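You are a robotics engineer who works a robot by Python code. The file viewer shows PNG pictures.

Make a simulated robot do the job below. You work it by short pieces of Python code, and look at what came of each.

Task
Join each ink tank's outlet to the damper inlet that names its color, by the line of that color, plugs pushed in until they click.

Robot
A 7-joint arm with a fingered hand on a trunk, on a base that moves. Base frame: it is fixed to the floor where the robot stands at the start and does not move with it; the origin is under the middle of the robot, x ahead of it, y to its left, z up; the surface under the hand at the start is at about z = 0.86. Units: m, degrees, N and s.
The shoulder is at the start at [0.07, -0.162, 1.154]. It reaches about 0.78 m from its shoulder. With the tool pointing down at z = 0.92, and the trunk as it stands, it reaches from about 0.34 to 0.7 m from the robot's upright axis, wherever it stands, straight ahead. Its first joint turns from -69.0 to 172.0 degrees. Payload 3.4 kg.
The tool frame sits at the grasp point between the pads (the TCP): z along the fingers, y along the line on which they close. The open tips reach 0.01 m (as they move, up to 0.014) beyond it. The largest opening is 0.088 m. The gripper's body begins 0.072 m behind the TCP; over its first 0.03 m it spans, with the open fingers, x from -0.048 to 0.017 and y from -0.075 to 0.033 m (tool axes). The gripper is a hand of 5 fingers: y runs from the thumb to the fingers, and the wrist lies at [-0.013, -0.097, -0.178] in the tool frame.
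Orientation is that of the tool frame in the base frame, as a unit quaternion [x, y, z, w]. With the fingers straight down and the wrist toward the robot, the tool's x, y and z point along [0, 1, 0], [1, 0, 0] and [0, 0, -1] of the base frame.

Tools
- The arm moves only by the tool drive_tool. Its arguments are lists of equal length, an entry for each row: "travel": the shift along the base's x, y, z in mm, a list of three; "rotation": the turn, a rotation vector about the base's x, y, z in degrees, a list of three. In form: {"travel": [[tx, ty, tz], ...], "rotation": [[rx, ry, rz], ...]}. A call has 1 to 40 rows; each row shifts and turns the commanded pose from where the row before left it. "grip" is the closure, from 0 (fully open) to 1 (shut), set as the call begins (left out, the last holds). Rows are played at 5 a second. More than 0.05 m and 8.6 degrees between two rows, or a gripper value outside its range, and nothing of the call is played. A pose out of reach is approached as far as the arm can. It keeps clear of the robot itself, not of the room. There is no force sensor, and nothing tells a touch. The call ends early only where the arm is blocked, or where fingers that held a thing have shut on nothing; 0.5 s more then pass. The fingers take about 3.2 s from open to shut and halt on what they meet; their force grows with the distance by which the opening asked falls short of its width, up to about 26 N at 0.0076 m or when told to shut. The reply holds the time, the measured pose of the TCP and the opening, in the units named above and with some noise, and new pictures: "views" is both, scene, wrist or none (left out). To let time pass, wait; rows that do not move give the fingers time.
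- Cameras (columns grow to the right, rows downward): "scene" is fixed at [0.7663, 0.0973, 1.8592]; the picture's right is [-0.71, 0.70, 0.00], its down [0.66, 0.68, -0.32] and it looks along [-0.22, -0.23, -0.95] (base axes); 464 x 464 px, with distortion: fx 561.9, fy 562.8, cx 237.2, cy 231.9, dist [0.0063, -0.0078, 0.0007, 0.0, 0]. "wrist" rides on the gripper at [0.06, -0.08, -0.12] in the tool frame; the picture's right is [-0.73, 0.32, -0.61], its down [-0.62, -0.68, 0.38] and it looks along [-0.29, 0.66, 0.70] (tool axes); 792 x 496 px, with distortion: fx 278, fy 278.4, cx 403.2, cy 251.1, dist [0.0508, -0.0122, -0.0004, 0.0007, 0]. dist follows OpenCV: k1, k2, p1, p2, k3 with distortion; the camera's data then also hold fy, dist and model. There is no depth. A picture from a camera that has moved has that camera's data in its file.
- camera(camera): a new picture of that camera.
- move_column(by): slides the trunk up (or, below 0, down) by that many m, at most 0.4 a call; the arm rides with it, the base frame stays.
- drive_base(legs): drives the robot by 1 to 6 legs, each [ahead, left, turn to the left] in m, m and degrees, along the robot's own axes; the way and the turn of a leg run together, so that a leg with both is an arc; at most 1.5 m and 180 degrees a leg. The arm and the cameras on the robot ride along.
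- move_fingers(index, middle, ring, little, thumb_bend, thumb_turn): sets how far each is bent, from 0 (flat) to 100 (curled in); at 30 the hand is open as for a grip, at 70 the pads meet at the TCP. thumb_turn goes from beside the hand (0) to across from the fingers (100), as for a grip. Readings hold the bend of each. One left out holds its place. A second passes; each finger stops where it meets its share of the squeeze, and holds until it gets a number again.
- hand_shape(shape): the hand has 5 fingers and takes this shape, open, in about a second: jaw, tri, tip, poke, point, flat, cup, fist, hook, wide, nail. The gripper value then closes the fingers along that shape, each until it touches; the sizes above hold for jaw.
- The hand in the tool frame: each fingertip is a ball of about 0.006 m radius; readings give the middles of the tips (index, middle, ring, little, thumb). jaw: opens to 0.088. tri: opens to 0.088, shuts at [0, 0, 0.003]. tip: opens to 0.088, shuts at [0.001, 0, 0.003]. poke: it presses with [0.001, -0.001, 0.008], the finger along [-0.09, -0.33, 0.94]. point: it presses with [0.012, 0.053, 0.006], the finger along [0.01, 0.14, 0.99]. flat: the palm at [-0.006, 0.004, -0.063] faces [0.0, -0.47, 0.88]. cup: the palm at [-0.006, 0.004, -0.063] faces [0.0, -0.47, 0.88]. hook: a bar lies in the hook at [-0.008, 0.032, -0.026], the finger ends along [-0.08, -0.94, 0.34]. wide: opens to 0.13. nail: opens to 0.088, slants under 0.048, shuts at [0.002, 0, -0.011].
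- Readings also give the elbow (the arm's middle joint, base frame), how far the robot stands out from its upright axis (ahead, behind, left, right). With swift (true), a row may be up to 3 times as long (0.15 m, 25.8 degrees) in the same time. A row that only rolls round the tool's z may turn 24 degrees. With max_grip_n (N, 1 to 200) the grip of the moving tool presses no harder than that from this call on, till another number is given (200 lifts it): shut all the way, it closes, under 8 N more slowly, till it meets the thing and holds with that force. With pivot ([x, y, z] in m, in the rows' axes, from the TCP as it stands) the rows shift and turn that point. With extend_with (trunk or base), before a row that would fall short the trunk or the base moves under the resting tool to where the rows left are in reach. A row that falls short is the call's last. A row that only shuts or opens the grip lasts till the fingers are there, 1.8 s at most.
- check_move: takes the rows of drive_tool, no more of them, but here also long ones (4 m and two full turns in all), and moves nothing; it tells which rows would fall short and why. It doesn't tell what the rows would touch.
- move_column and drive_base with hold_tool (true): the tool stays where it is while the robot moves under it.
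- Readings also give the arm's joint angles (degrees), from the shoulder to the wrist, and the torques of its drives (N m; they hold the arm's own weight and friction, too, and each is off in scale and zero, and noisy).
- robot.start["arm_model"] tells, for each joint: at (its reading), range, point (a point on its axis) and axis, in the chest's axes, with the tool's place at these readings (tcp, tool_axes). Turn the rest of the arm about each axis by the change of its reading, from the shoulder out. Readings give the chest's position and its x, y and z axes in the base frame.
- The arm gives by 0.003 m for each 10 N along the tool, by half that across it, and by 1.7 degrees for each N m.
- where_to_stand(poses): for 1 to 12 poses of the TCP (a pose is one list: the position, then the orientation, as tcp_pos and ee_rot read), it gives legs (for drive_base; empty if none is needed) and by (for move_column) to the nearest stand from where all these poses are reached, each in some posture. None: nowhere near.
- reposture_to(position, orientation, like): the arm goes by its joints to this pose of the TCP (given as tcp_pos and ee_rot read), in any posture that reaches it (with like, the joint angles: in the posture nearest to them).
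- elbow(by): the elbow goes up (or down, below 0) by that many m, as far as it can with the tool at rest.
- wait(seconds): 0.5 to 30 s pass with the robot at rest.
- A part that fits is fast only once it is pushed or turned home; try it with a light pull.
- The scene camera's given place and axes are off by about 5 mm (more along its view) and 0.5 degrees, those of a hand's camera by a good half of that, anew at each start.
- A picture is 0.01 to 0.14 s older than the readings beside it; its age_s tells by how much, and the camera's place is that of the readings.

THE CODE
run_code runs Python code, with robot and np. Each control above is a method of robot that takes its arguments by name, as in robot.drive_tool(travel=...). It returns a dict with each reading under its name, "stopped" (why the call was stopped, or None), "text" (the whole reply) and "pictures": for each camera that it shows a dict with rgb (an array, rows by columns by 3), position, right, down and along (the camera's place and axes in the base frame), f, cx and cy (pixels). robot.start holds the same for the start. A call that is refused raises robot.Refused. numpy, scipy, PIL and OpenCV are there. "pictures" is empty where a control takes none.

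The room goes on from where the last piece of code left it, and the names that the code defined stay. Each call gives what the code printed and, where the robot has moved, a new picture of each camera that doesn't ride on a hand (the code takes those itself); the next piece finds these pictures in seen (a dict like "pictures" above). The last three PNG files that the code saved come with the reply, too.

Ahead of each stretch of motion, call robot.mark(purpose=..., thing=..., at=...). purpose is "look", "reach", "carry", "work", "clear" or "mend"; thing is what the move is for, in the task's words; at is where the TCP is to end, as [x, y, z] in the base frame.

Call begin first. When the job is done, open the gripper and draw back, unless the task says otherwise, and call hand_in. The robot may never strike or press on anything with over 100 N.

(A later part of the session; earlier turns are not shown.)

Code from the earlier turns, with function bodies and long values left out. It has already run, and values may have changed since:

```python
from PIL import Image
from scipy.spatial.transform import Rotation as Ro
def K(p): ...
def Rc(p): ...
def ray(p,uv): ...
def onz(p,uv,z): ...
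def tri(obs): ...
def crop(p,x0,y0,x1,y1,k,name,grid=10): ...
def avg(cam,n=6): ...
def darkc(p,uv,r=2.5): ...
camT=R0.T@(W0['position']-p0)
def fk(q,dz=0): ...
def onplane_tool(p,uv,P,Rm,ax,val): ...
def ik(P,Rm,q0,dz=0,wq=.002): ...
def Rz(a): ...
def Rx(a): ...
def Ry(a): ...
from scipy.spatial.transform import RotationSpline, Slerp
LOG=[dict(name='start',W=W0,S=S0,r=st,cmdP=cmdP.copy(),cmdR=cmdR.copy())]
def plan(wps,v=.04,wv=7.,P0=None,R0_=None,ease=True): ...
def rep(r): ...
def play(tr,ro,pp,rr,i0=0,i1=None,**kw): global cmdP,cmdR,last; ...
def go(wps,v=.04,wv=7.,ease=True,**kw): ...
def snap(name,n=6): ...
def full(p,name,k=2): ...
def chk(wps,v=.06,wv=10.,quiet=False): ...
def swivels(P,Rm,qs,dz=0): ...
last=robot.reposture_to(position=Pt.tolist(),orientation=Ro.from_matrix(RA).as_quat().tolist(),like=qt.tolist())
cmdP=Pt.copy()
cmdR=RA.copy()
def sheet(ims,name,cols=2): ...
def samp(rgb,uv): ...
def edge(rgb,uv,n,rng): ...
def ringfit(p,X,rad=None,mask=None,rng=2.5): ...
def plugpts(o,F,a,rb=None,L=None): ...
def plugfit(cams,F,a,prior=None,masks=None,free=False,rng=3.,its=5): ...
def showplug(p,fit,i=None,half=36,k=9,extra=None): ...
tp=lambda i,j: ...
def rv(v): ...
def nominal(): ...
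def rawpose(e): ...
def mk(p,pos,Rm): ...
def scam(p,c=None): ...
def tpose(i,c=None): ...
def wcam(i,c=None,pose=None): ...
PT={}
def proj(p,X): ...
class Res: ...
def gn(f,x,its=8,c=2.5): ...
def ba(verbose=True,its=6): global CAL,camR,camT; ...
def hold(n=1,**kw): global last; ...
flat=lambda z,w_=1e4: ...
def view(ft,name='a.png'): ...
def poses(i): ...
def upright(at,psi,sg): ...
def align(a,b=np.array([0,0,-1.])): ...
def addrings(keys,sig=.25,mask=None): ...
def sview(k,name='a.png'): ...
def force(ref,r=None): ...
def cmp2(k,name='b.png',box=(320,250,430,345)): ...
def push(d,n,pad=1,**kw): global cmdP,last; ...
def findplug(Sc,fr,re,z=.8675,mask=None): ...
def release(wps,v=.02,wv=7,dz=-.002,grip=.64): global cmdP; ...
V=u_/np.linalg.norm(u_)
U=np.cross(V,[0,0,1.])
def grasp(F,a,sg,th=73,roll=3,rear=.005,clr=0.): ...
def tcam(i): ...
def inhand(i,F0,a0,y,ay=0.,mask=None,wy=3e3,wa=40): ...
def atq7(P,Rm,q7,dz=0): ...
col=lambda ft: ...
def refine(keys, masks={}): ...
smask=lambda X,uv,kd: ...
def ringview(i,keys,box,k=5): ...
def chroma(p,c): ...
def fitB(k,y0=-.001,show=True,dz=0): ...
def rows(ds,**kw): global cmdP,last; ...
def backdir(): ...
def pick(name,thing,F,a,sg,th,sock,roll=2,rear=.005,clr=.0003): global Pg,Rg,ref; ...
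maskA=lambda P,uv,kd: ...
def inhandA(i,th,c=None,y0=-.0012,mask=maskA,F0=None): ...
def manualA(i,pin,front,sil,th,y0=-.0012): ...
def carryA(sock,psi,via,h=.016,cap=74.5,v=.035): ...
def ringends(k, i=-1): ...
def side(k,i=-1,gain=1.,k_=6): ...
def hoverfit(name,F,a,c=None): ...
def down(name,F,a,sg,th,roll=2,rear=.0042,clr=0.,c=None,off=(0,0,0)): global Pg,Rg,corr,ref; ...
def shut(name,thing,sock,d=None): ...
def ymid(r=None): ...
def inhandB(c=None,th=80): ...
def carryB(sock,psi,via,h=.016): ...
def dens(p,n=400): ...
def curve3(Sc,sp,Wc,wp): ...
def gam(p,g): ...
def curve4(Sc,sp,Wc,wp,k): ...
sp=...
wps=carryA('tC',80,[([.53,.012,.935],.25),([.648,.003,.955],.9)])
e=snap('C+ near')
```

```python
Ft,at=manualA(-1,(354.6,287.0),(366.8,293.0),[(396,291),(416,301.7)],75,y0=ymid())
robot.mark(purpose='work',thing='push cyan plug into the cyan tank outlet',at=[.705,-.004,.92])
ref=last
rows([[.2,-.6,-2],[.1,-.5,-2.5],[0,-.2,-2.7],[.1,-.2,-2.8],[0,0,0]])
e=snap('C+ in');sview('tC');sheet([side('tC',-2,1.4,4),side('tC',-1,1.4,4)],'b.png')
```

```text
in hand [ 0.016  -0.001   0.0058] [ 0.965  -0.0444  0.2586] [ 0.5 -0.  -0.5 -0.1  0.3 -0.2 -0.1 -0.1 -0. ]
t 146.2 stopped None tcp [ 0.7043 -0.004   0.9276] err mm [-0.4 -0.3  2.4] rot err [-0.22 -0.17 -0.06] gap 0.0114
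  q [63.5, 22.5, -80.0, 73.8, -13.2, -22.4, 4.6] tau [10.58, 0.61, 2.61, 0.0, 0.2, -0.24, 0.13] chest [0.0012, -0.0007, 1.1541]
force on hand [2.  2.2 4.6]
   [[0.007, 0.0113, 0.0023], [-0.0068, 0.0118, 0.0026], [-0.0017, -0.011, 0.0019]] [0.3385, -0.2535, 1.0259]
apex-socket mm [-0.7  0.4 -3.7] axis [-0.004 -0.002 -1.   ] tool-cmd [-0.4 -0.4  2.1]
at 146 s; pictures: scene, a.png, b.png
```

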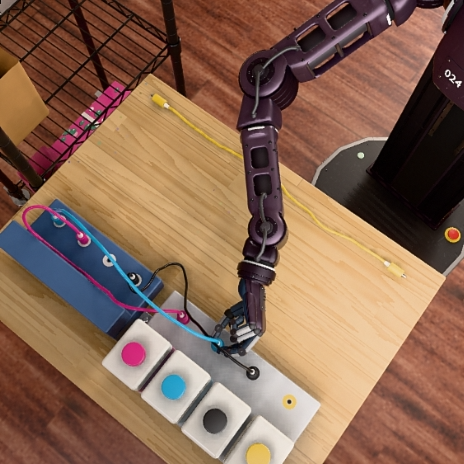

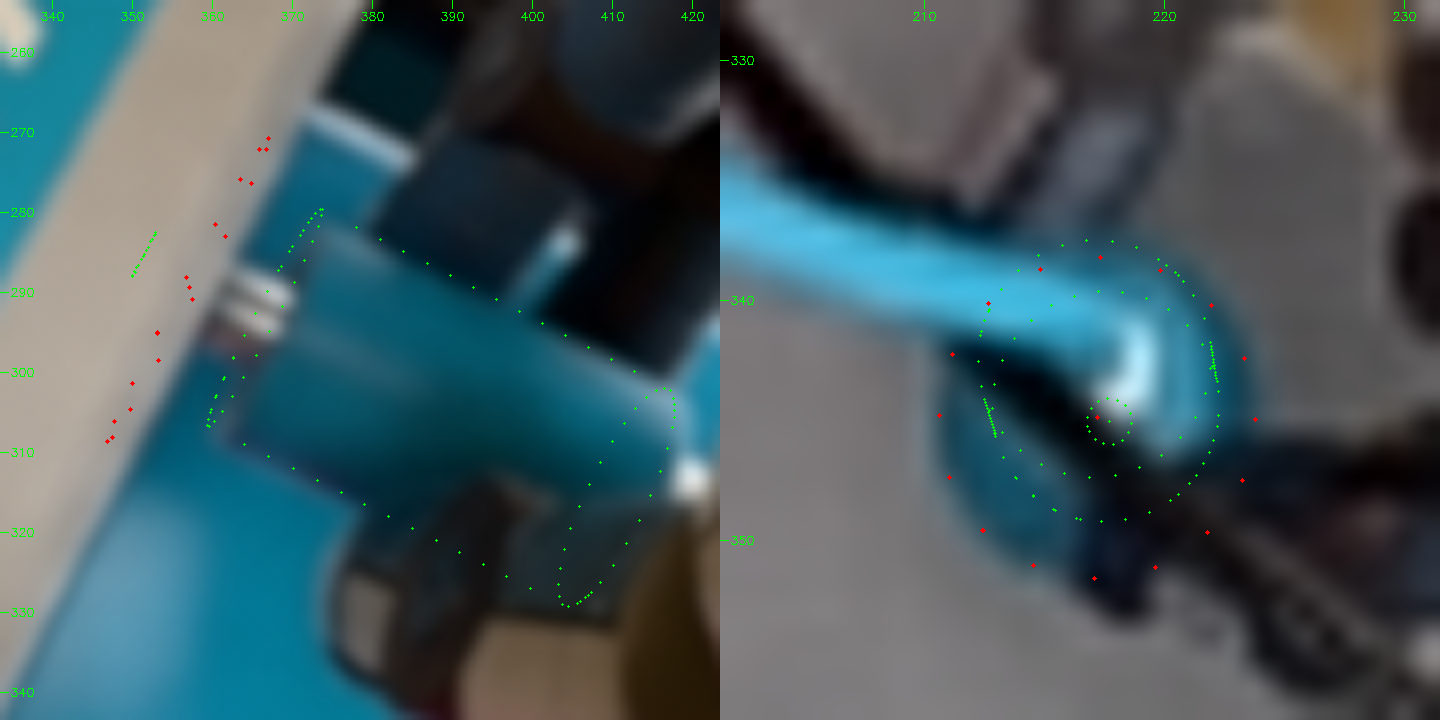

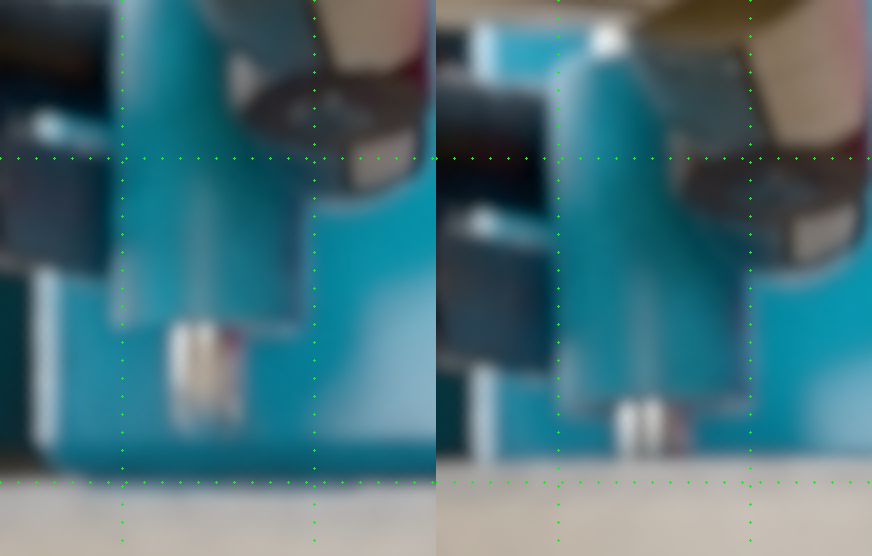

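```python
rows([[.32,-.22,-2.15]]*7+[[0,0,0]],max_grip_n=22)
e=snap('C+ p1');sview('tC');sheet([side('tC',-2,1.4,4),side('tC',-1,1.4,4),side('tK',-1,1.4,4),side('tM',-1,1.2,4)],'b.png',4)
```

```text
t 148.1 stopped None tcp [ 0.7037 -0.0043  0.918 ] err mm [-3.3  1.   7.8] rot err [-0.06 -0.51  0.07] gap 0.0111
  q [61.6, 21.4, -78.2, 71.4, -15.9, -20.5, 5.0] tau [6.22, 1.8, 1.16, -2.29, 0.88, -0.48, 0.28] chest [-0.0015, -0.0004, 1.154]
force on hand [-3.   1.6 12.3]
   [[0.0072, 0.01, 0.0028], [-0.0101, 0.0111, 0.0024], [-0.0028, -0.0107, 0.0018]] [0.3339, -0.2483, 1.0185]
apex-socket mm [ -0.   -0.2 -13.2] axis [ 0.001  0.    -1.   ] tool-cmd [-2.1  0.5  7.6]
at 148 s; pictures: scene, a.png, b.png
```

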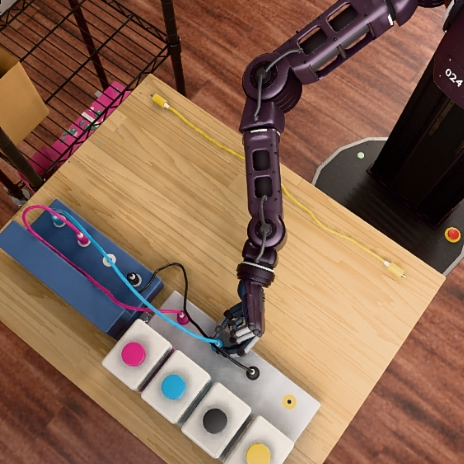

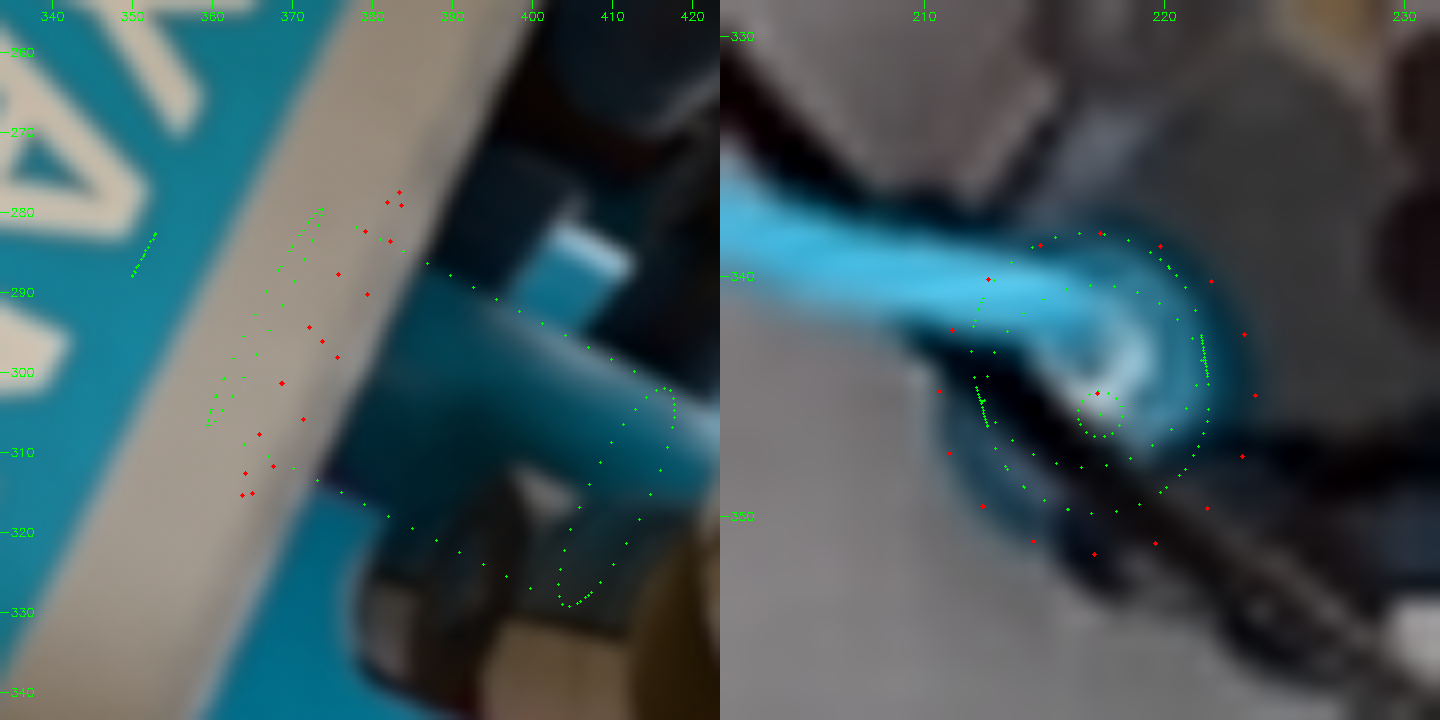

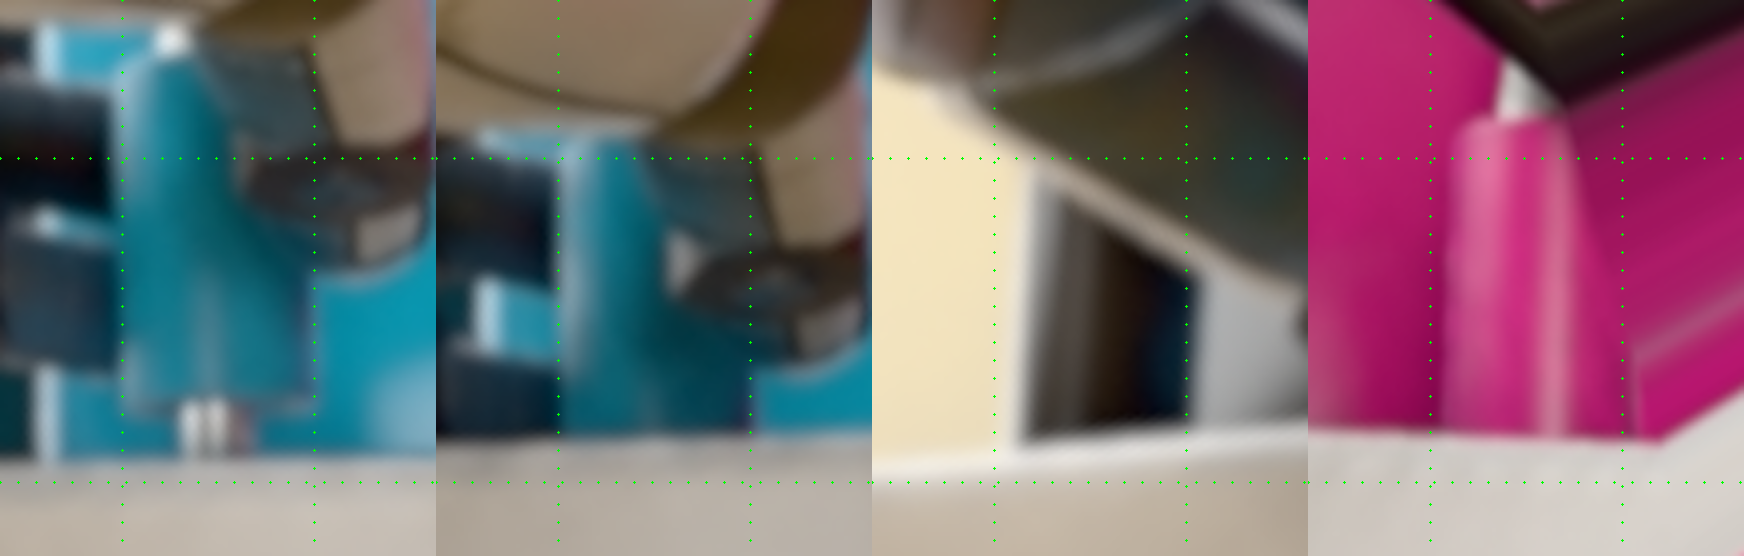

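```python
rows([[.2,-.2,-1.8]]*2+[[0,0,0]],max_grip_n=23)
e=snap('C+ p2');print(cmdP)
robot.mark(purpose='work',thing='light pull on the cyan plug in the cyan tank outlet',at=[.705,-.004,.923])
rows([[-.6,.35,3.6]]*5+[[0,0,0]],max_grip_n=20)
e=snap('C+ pull');sview('tC');sheet([side('tC',i,1.4,4) for i in(-3,-2,-1)],'b.png',3)
```

```text
t 148.9 stopped None tcp [ 0.7043 -0.0045  0.9156] err mm [-3.1  1.2  9. ] rot err [-0.34 -0.74  0.02] gap 0.0116
  q [61.1, 21.3, -77.7, 70.9, -16.6, -20.1, 5.0] tau [3.45, 1.61, 0.01, -2.67, 1.49, -0.56, 0.44] chest [-0.0018, -0.0002, 1.1538]
force on hand [-3.3  1.2 16.7]
   [[0.0055, 0.0108, 0.0032], [-0.0113, 0.0107, 0.003], [-0.0028, -0.0107, 0.0018]] [0.3323, -0.2484, 1.0154]
[ 0.7074 -0.0057  0.9066]
t 150.5 stopped None tcp [ 0.7056 -0.0059  0.9218] err mm [ 1.2 -2.  -2.8] rot err [-0.39  0.19 -0.36] gap 0.0105
  q [64.3, 22.6, -81.7, 73.8, -13.6, -22.8, 6.4] tau [19.39, -1.84, 5.4, 3.37, -1.06, 0.57, -0.02] chest [0.0012, -0.0024, 1.1528]
force on hand [ 6.2  0.3 -7.7]
   [[0.0042, 0.0103, 0.0028], [-0.0078, 0.0096, 0.0027], [0.0027, -0.0122, 0.0024]] [0.339, -0.2545, 1.0284]
apex-socket mm [ 0.2 -0.8 -8.9] axis [-0.012 -0.006 -1.   ] tool-cmd [ 1.  -1.3 -2.5]
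at 151 s; pictures: scene, a.png, b.png
```

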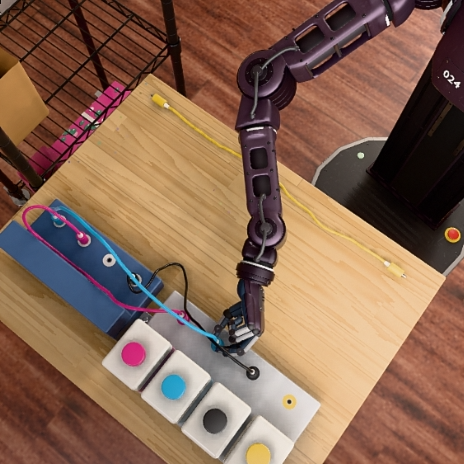

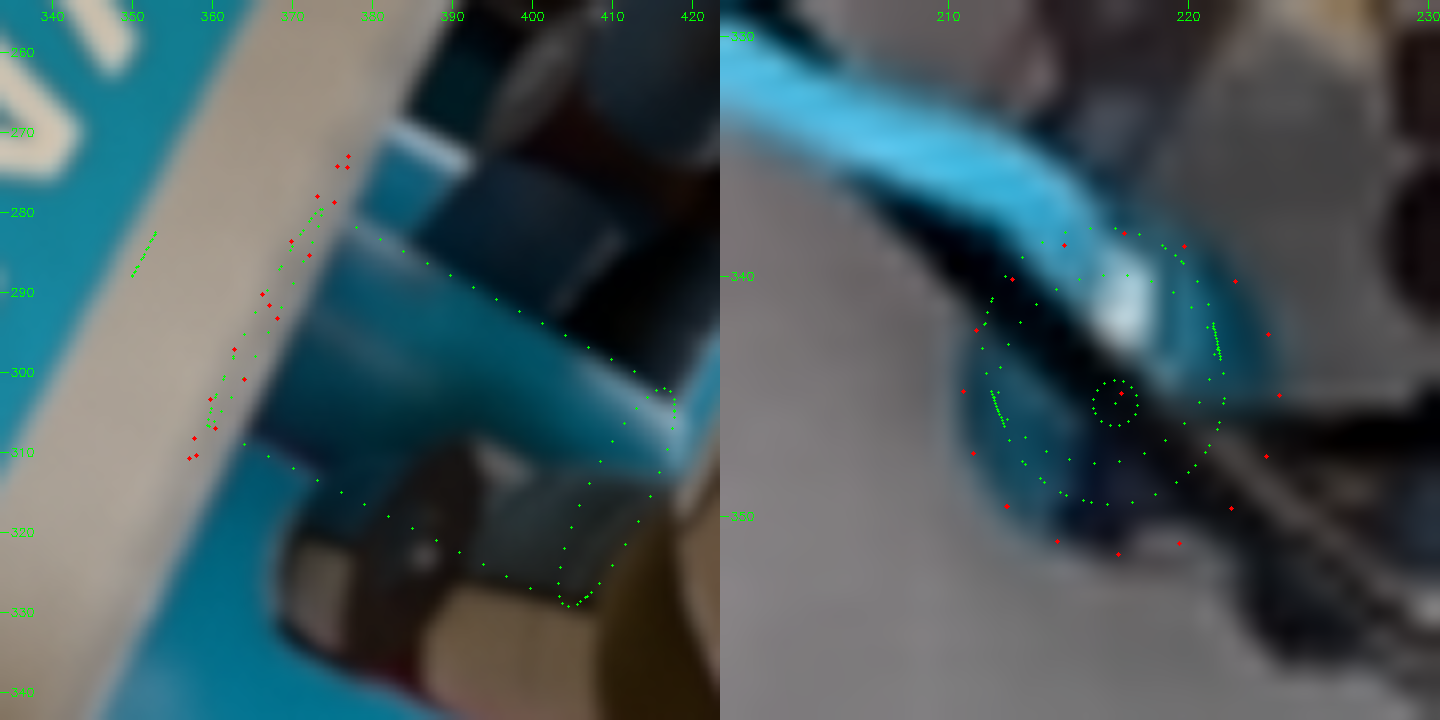

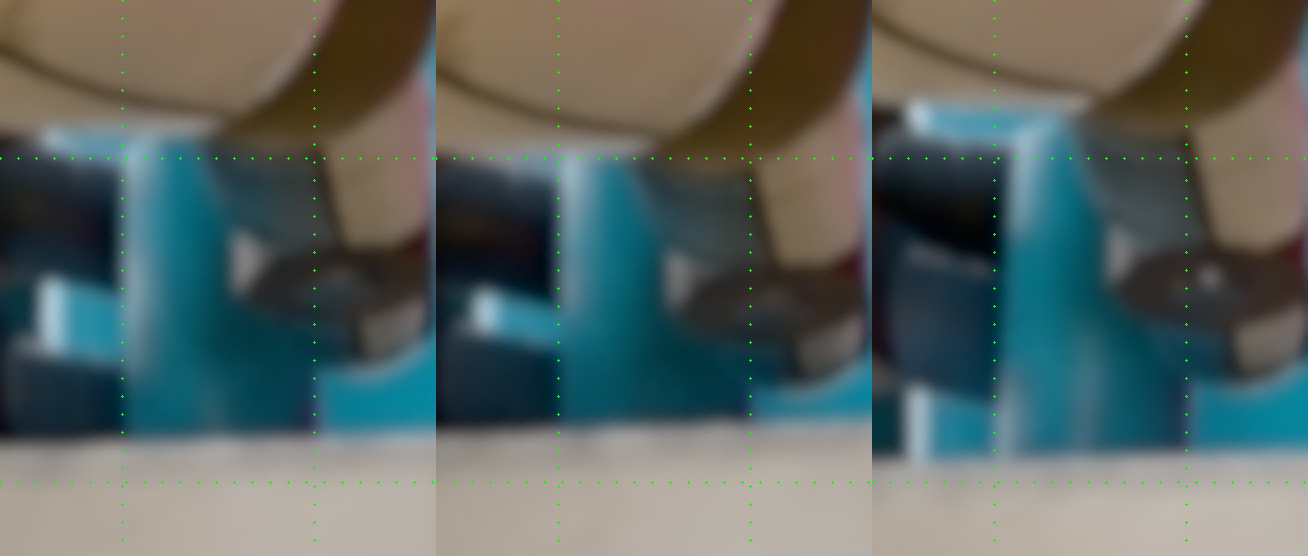

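```python
back=backdir()
robot.mark(purpose='clear',thing='cyan plug in the cyan tank outlet',at=(cmdP+back*.05+[0,0,.022]).tolist())
rows([[.6,.5,-2.]]*2)
release([(cmdP+back*.02+[0,0,.006],cmdR),(cmdP+back*.05+[0,0,.026],cmdR)],dz=-.0002)
e=snap('C+ left');full(e['W'],'a.png');full(e['S'],'c.png');sheet([side(k,-1,1.4,4) for k in('tK','tC','tM')],'b.png',3)
```

```text
t 151.5 stopped None tcp [ 0.706  -0.0052  0.9218] err mm [ 0.4 -2.3  1.2] rot err [-0.34 -0.23 -0.3 ] gap 0.0102
  q [63.8, 22.2, -81.2, 73.0, -14.4, -22.3, 6.5] tau [16.25, -1.91, 4.02, 2.58, -0.48, 0.56, 0.01] chest [-0.0005, -0.0024, 1.1529]
force on hand [ 4.1 -0.7 -2.6]
   [[0.0049, 0.0106, 0.0033], [-0.0073, 0.0105, 0.0018], [0.0011, -0.0114, 0.0029]] [0.3389, -0.2539, 1.027]
t 154.1 stopped None tcp [0.6562 0.0049 0.9485] err mm [-0.  -0.3  1.9] rot err [-0.21 -0.08 -0.06] gap 0.0321
  q [65.1, 27.8, -83.1, 91.3, -9.5, -35.1, 3.4] tau [13.75, -0.06, 4.07, 0.99, -0.51, 0.18, 0.03] chest [-0.0004, -0.0019, 1.1528]
at 154 s; pictures: scene, a.png, c.png, b.png
```

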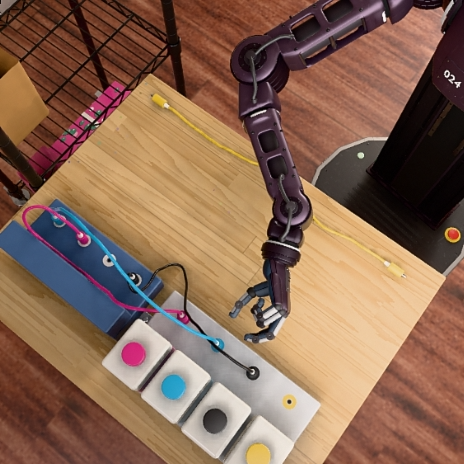

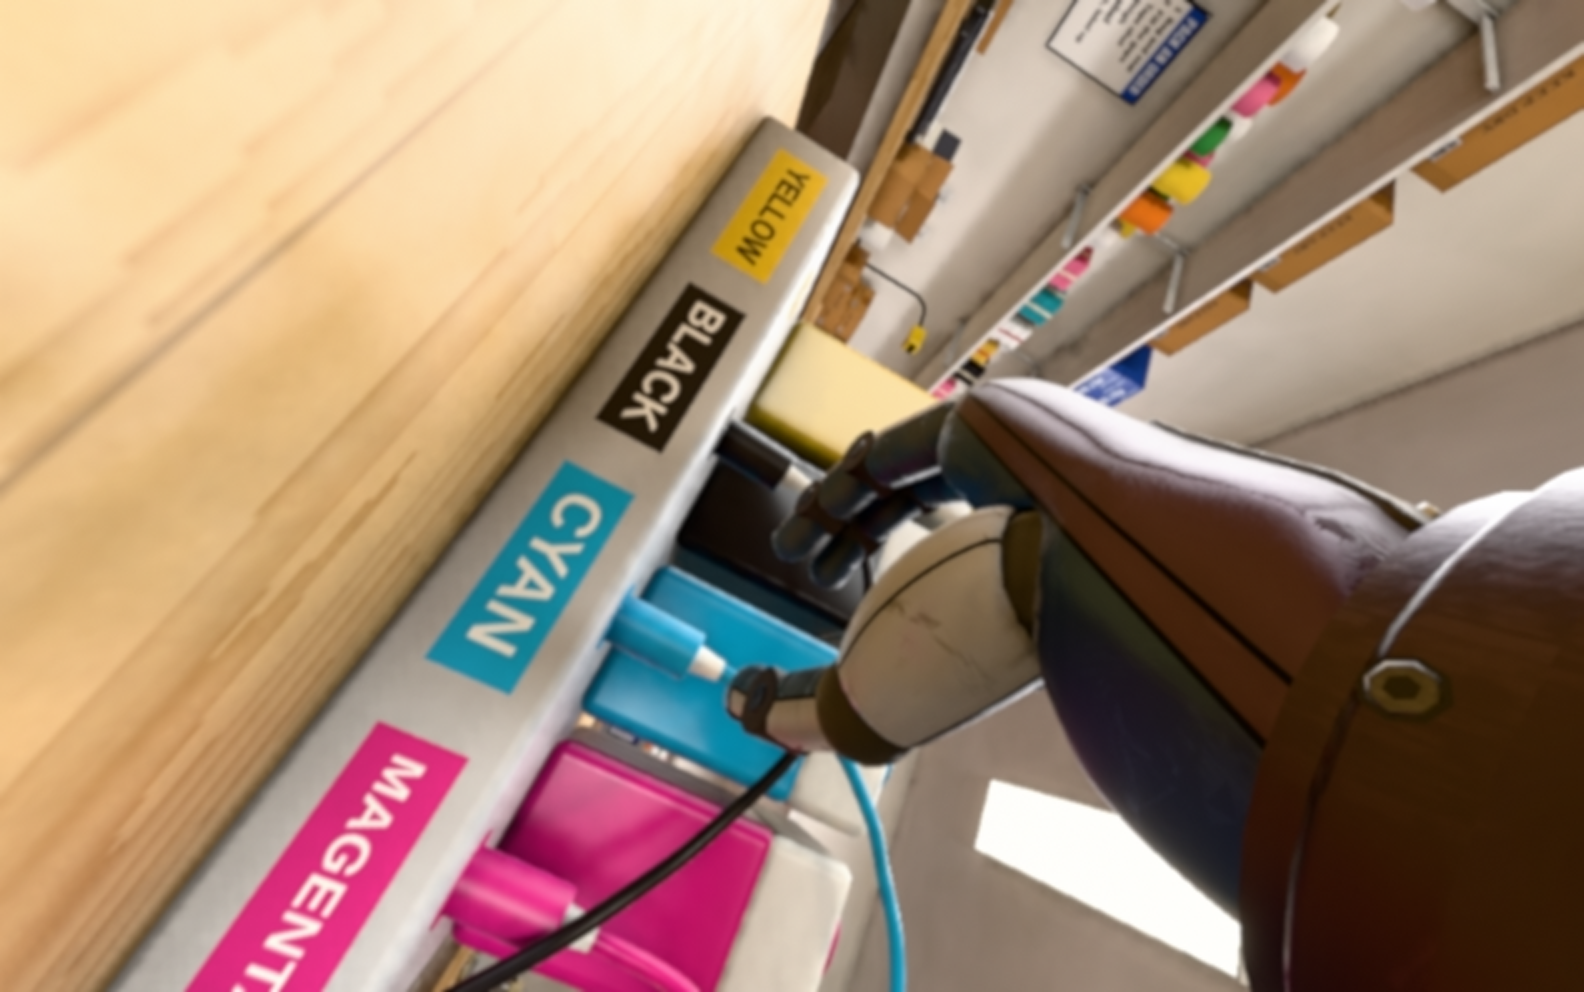

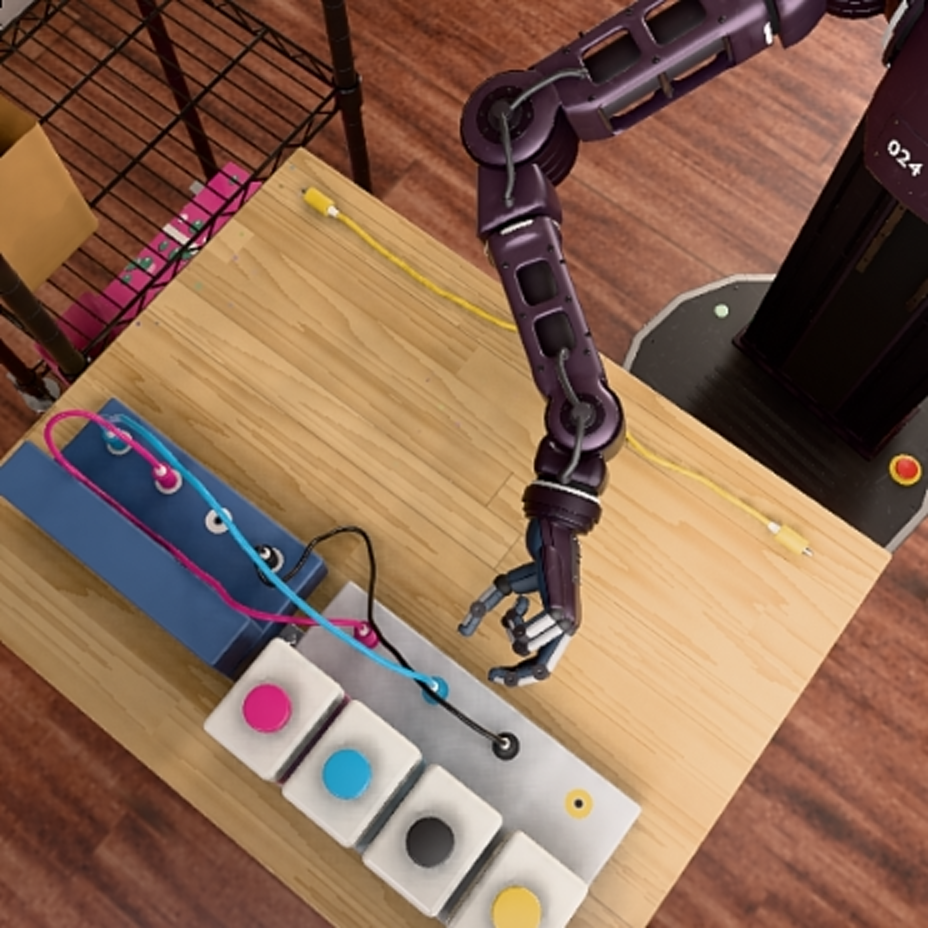

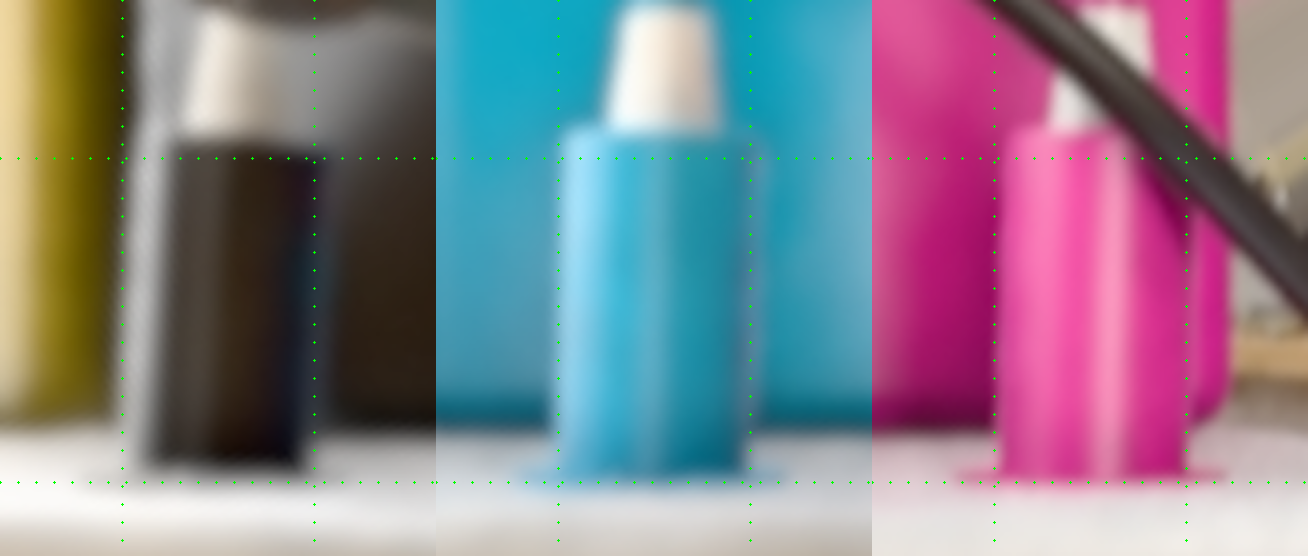

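```python
Sc=scam(e['S'])
ft=findplug(Sc,(401.3,274),(388.8,264.9));ft2=findplug(chroma(Sc,'Y'),(401.3,274),(388.8,264.9));F,a=ft2['F'],ft2['a'];sheet([showplug(Sc,ft,0,20,18),showplug(Sc,ft2,0,20,18)],'a.png',2)
Pg,Rg=grasp(F,a,1,th=76,roll=2,rear=.004);print(Pg,Pg+Rg@[-.013,-.097,-.178],Pg+Rg@camT)
Rm=Slerp([0,1],Ro.from_matrix([cmdR,Rg]))([.25,.9]).as_matrix()
wps=[([.59,.025,.96],Rm[0]),([.41,.105,.93],Rm[1]),(Pg+[0,0,.025],Rg)]
r=chk(wps+[(Pg,Rg)]);print(r['text'][:600]);swivels(Pg,Rg,np.array(LOG[34]['r']['joint angles']))
```

```text
[0.3724 0.1358 0.8675] [-0.099   0.9951  0.    ] 0.72
[0.3689 0.1348 0.8675] [-0.2368  0.9715 -0.    ] 0.74
[0.3734 0.1185 0.87  ] [0.2866 0.0401 1.0361] [0.2843 0.1263 0.9983]
11 every row is in reach
every row is in reach
fingertips at the last pose, as now bent (base frame): [[0.393, 0.131, 0.87], [0.396, 0.117, 0.867], [0.374, 0.086, 0.911], [0.375, 0.075, 0.914], [0.351, 0.113, 0.868]]
    [ 40.  12. -70. 125.  13. -96.  72.] [ 0.2753 -0.1969  0.9244] 
    [ 60.  15. -89. 125.  23. -88.  94.] [ 0.3346 -0.2154  1.0019] 
    [  80.   13. -108.  125.   29.  -79.  114.] [ 0.371  -0.2018  1.0921] OK
    [ 100.    2. -126.  125.   31.  -66.  138.] [ 0.3777 -0.1508  1.1911] OK
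    [ 120.  -18. -144.  125.   24.  -50.  172.] [ 0.3316 -0.0499  1.2784] OK
at 154 s; pictures: scene, a.png
```

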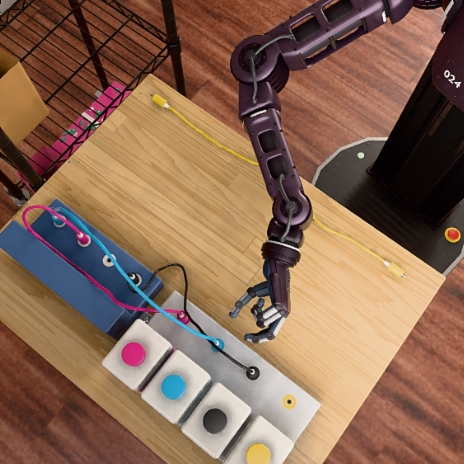

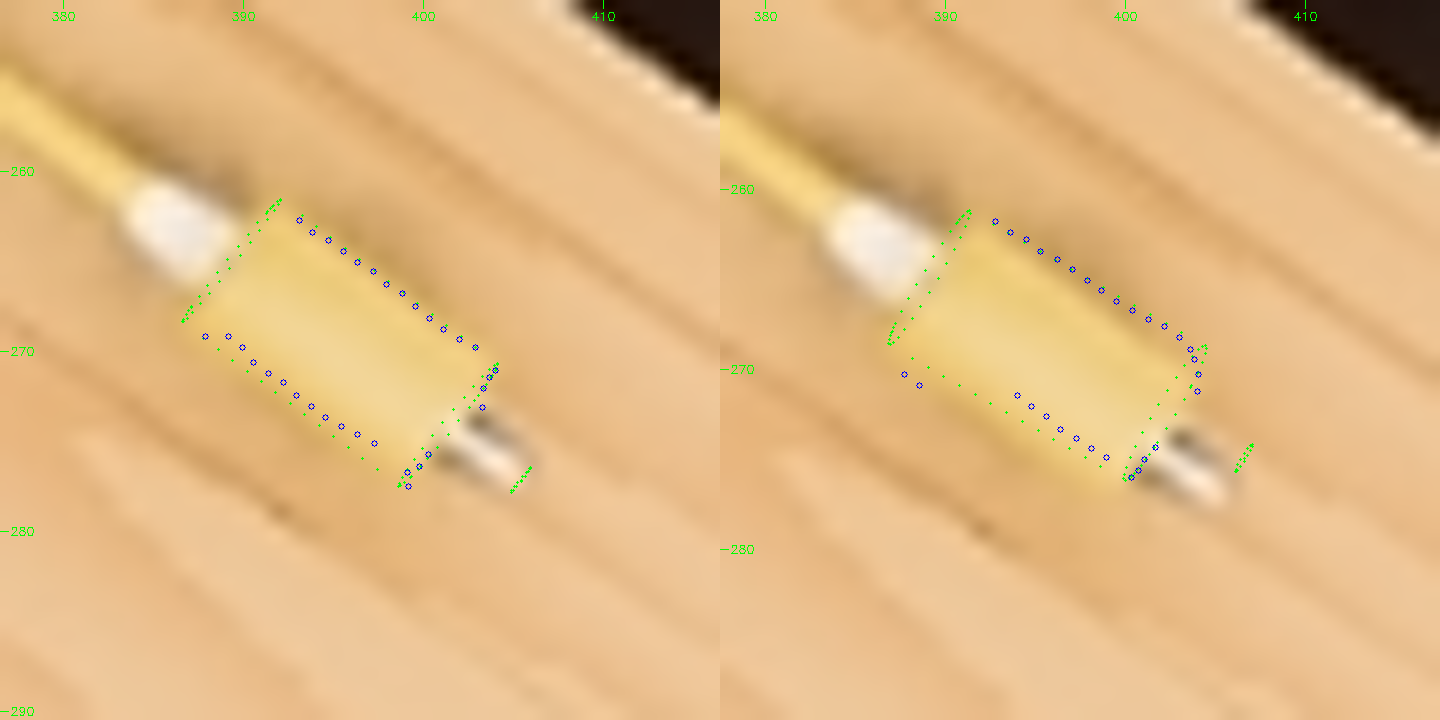

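```python
F=ft['F'];a=np.array([-.115,.993,0]);a/=np.linalg.norm(a)
Pg,Rg=grasp(F,a,1,th=76,roll=2,rear=.004)
Rm=Slerp([0,1],Ro.from_matrix([cmdR,Rg]))([.25,.9]).as_matrix()
wps=[([.59,.025,.96],Rm[0]),([.41,.105,.93],Rm[1]),(Pg+[0,0,.025],Rg)]
r=chk(wps+[(Pg,Rg)])
if 'every row is in reach' in r['text']:
    robot.mark(purpose='reach',thing='yellow line, tank-end plug',at=Pg.tolist())
    go(wps,v=.04,wv=7.5,grip=.64);print(last['elbow'])
    ft=hoverfit('Y+ hover',F,a,'Y')
```

```text
12 every row is in reach
t 158.0 stopped None tcp [0.3745 0.1201 0.8971] err mm [-0.4  1.   2.1] rot err [-0.13  0.18  0.11] gap 0.0321
  q [96.7, 4.3, -116.4, 125.7, 38.2, -76.5, 134.0] tau [10.77, 0.3, 3.45, -0.5, -0.62, -0.18, 0.0] chest [0.0008, -0.0012, 1.1535]
[0.3803, -0.159, 1.1757]
[0.3741 0.1349 0.8677] [-0.12    0.9928  0.0001]
Y+ hover read-cmd [-0.4  1.   2.1] cam-cmd [-0.   0.8  1.4] fk-cmd [-1.6  2.8  1.1] rot [-0.13  0.18  0.11] [-0.02  0.2   0.15] [-0.26  0.23  0.27]
at 158 s; pictures: scene, a.png
```

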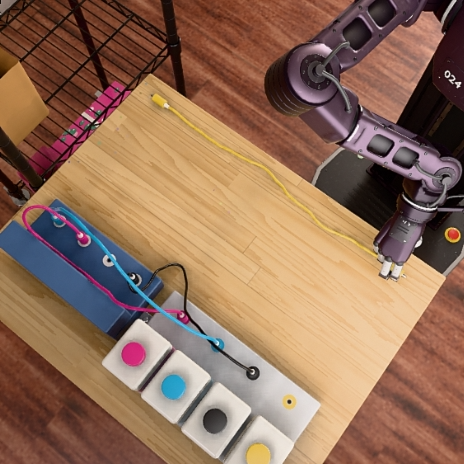

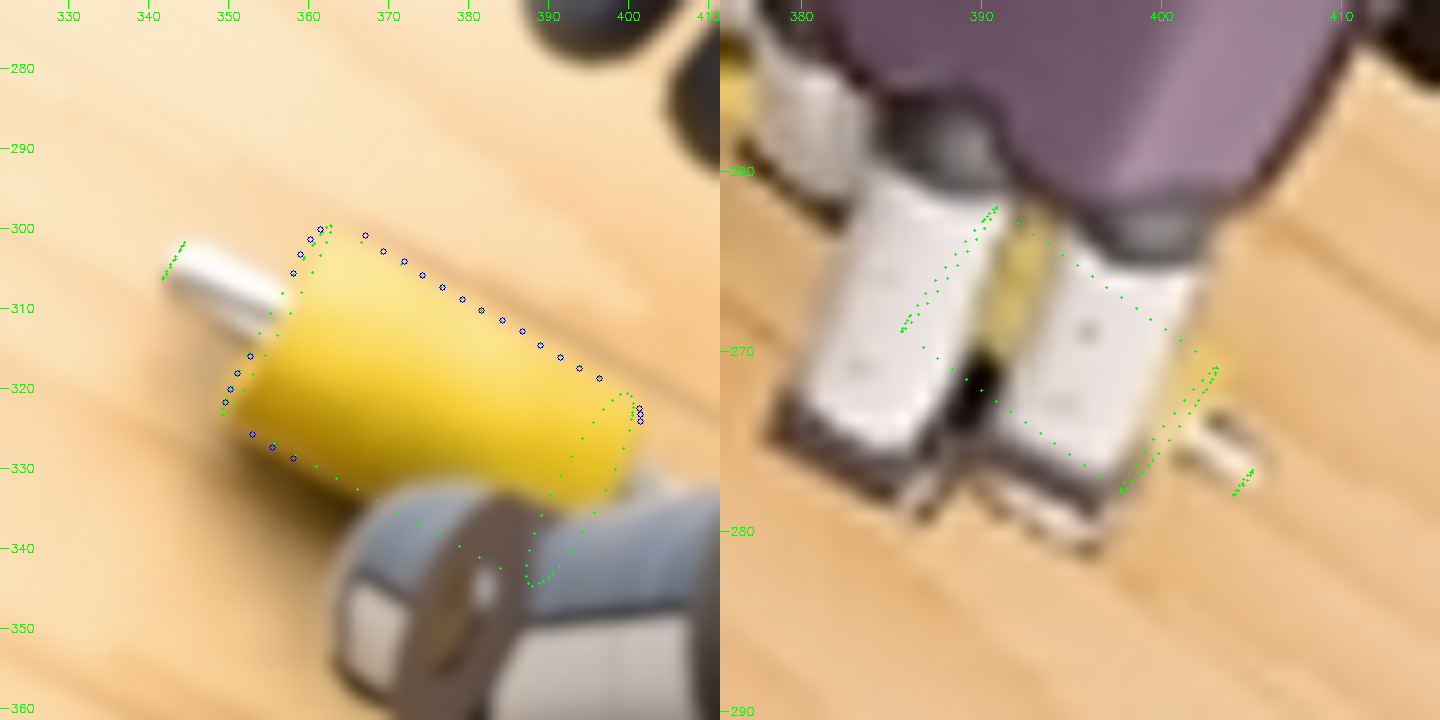

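```python
F=ft['F']
down('Y+',F,a,1,76,rear=.004,clr=-.0003,c='Y',off=np.array([-.0002,-.0006,-.0007]))
iC=[i for i,l in enumerate(LOG) if l['name']=='C+ shut'][0]
sheet([crop(LOG[i]['W'],330,250,450,370,6,None) for i in(iC,-1)],'b.png')
```

```text
t 159.2 stopped None tcp [0.3779 0.1177 0.871 ] err mm [1.5 0.1 2. ] rot err [0.04 0.01 0.26] gap 0.0258
  q [93.5, 4.1, -119.6, 123.7, 33.6, -75.5, 134.9] tau [9.46, 0.41, 2.06, -0.24, 0.03, -0.07, -0.06] chest [0.0004, -0.0008, 1.1546]
force on hand [0.9 1.1 3.7]
Y+ at read-cmd [1.5 0.1 2. ] cam-cmd [1.  0.3 1.4] fk-cmd [-0.5  2.3  2.8] rot [0.04 0.01 0.26] [-0.03  0.05  0.22] [-0.15  0.07  0.32]
plug [0.3735 0.1353 0.868 ] [-0.1384  0.9904 -0.0002] corr mm [-1.6561  0.8498  0.    ] along 1.0346835604884144 tcp z 0.8707161296418375
at 159 s; pictures: scene, a.png, b.png
```

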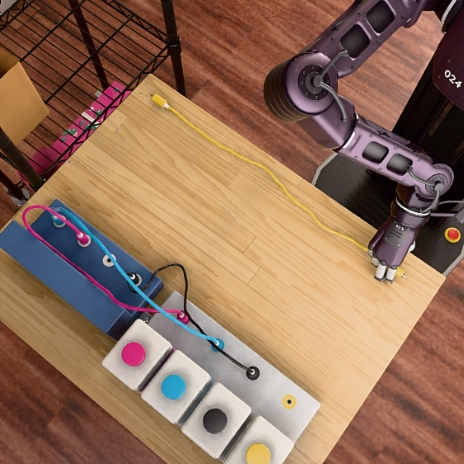

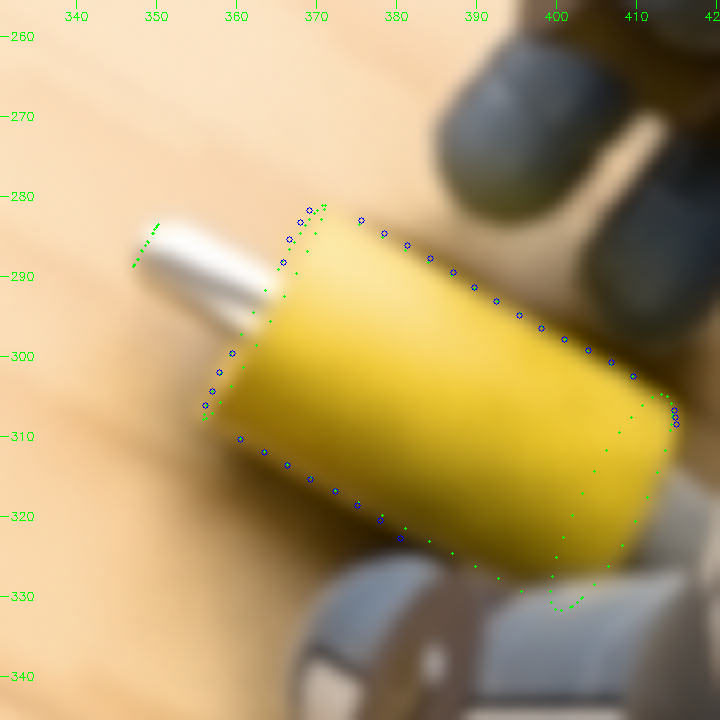

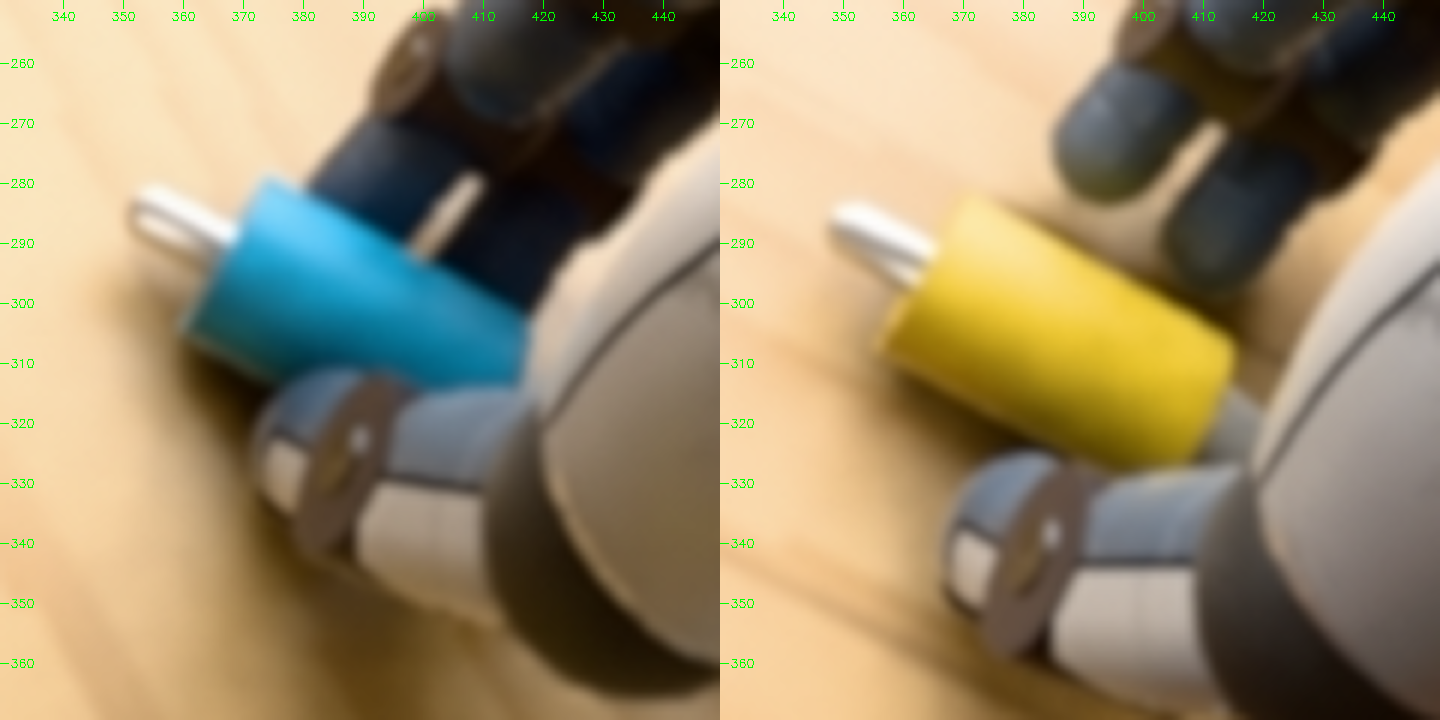

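```python
shut('Y+','yellow line plug to the yellow tank outlet','tY',d=[-.0019,.0012,0])
crop(LOG[-1]['W'],335,265,435,345,12,'a.png');
```

```text
t 160.5 stopped None tcp [0.3765 0.1183 0.8712] err mm [ 2.  -0.5  2.2] rot err [-0.11 -0.14  0.08] gap 0.0134
  q [93.4, 3.8, -119.5, 123.6, 33.6, -76.0, 135.0] tau [8.47, -1.2, 2.39, 0.34, 0.3, 0.37, 0.04] chest [0.0007, -0.0011, 1.1545]
force on hand [ 3.2 -0.1  4.3]
   [[0.007, 0.0134, 0.0021], [-0.0067, 0.0128, 0.003], [0.0004, -0.0113, 0.0021]] [0.3809, -0.1598, 1.1559]
tips [0.8711 0.8669 0.8686]
Y+ shut read-cmd [ 2.  -0.5  2.2] cam-cmd [ 1.6 -0.4  1.7] fk-cmd [1.7 1.8 2.8] rot [-0.11 -0.14  0.08] [-0.05 -0.05  0.09] [-0.22 -0.17  0.17]
t 161.7 stopped None tcp [0.3732 0.1179 0.893 ] err mm [-1.3 -0.9 -0. ] rot err [-0.13  0.16  0.28] gap 0.0134
  q [95.9, 4.7, -116.7, 125.9, 37.2, -76.9, 133.9] tau [11.57, 0.16, 3.66, 0.04, -0.55, -0.17, 0.02] chest [0.0008, -0.0009, 1.1545]
[[0.0066, 0.0125, 0.0033], [-0.0075, 0.0106, 0.0029], [-0.0214, -0.0054, -0.0536], [-0.0303, -0.0062, -0.059], [0.0004, -0.0113, 0.0021]] [65.0, 65.0, 100.0, 100.0, 65.0, 100.0]
at 162 s; pictures: scene, b.png, a.png
```

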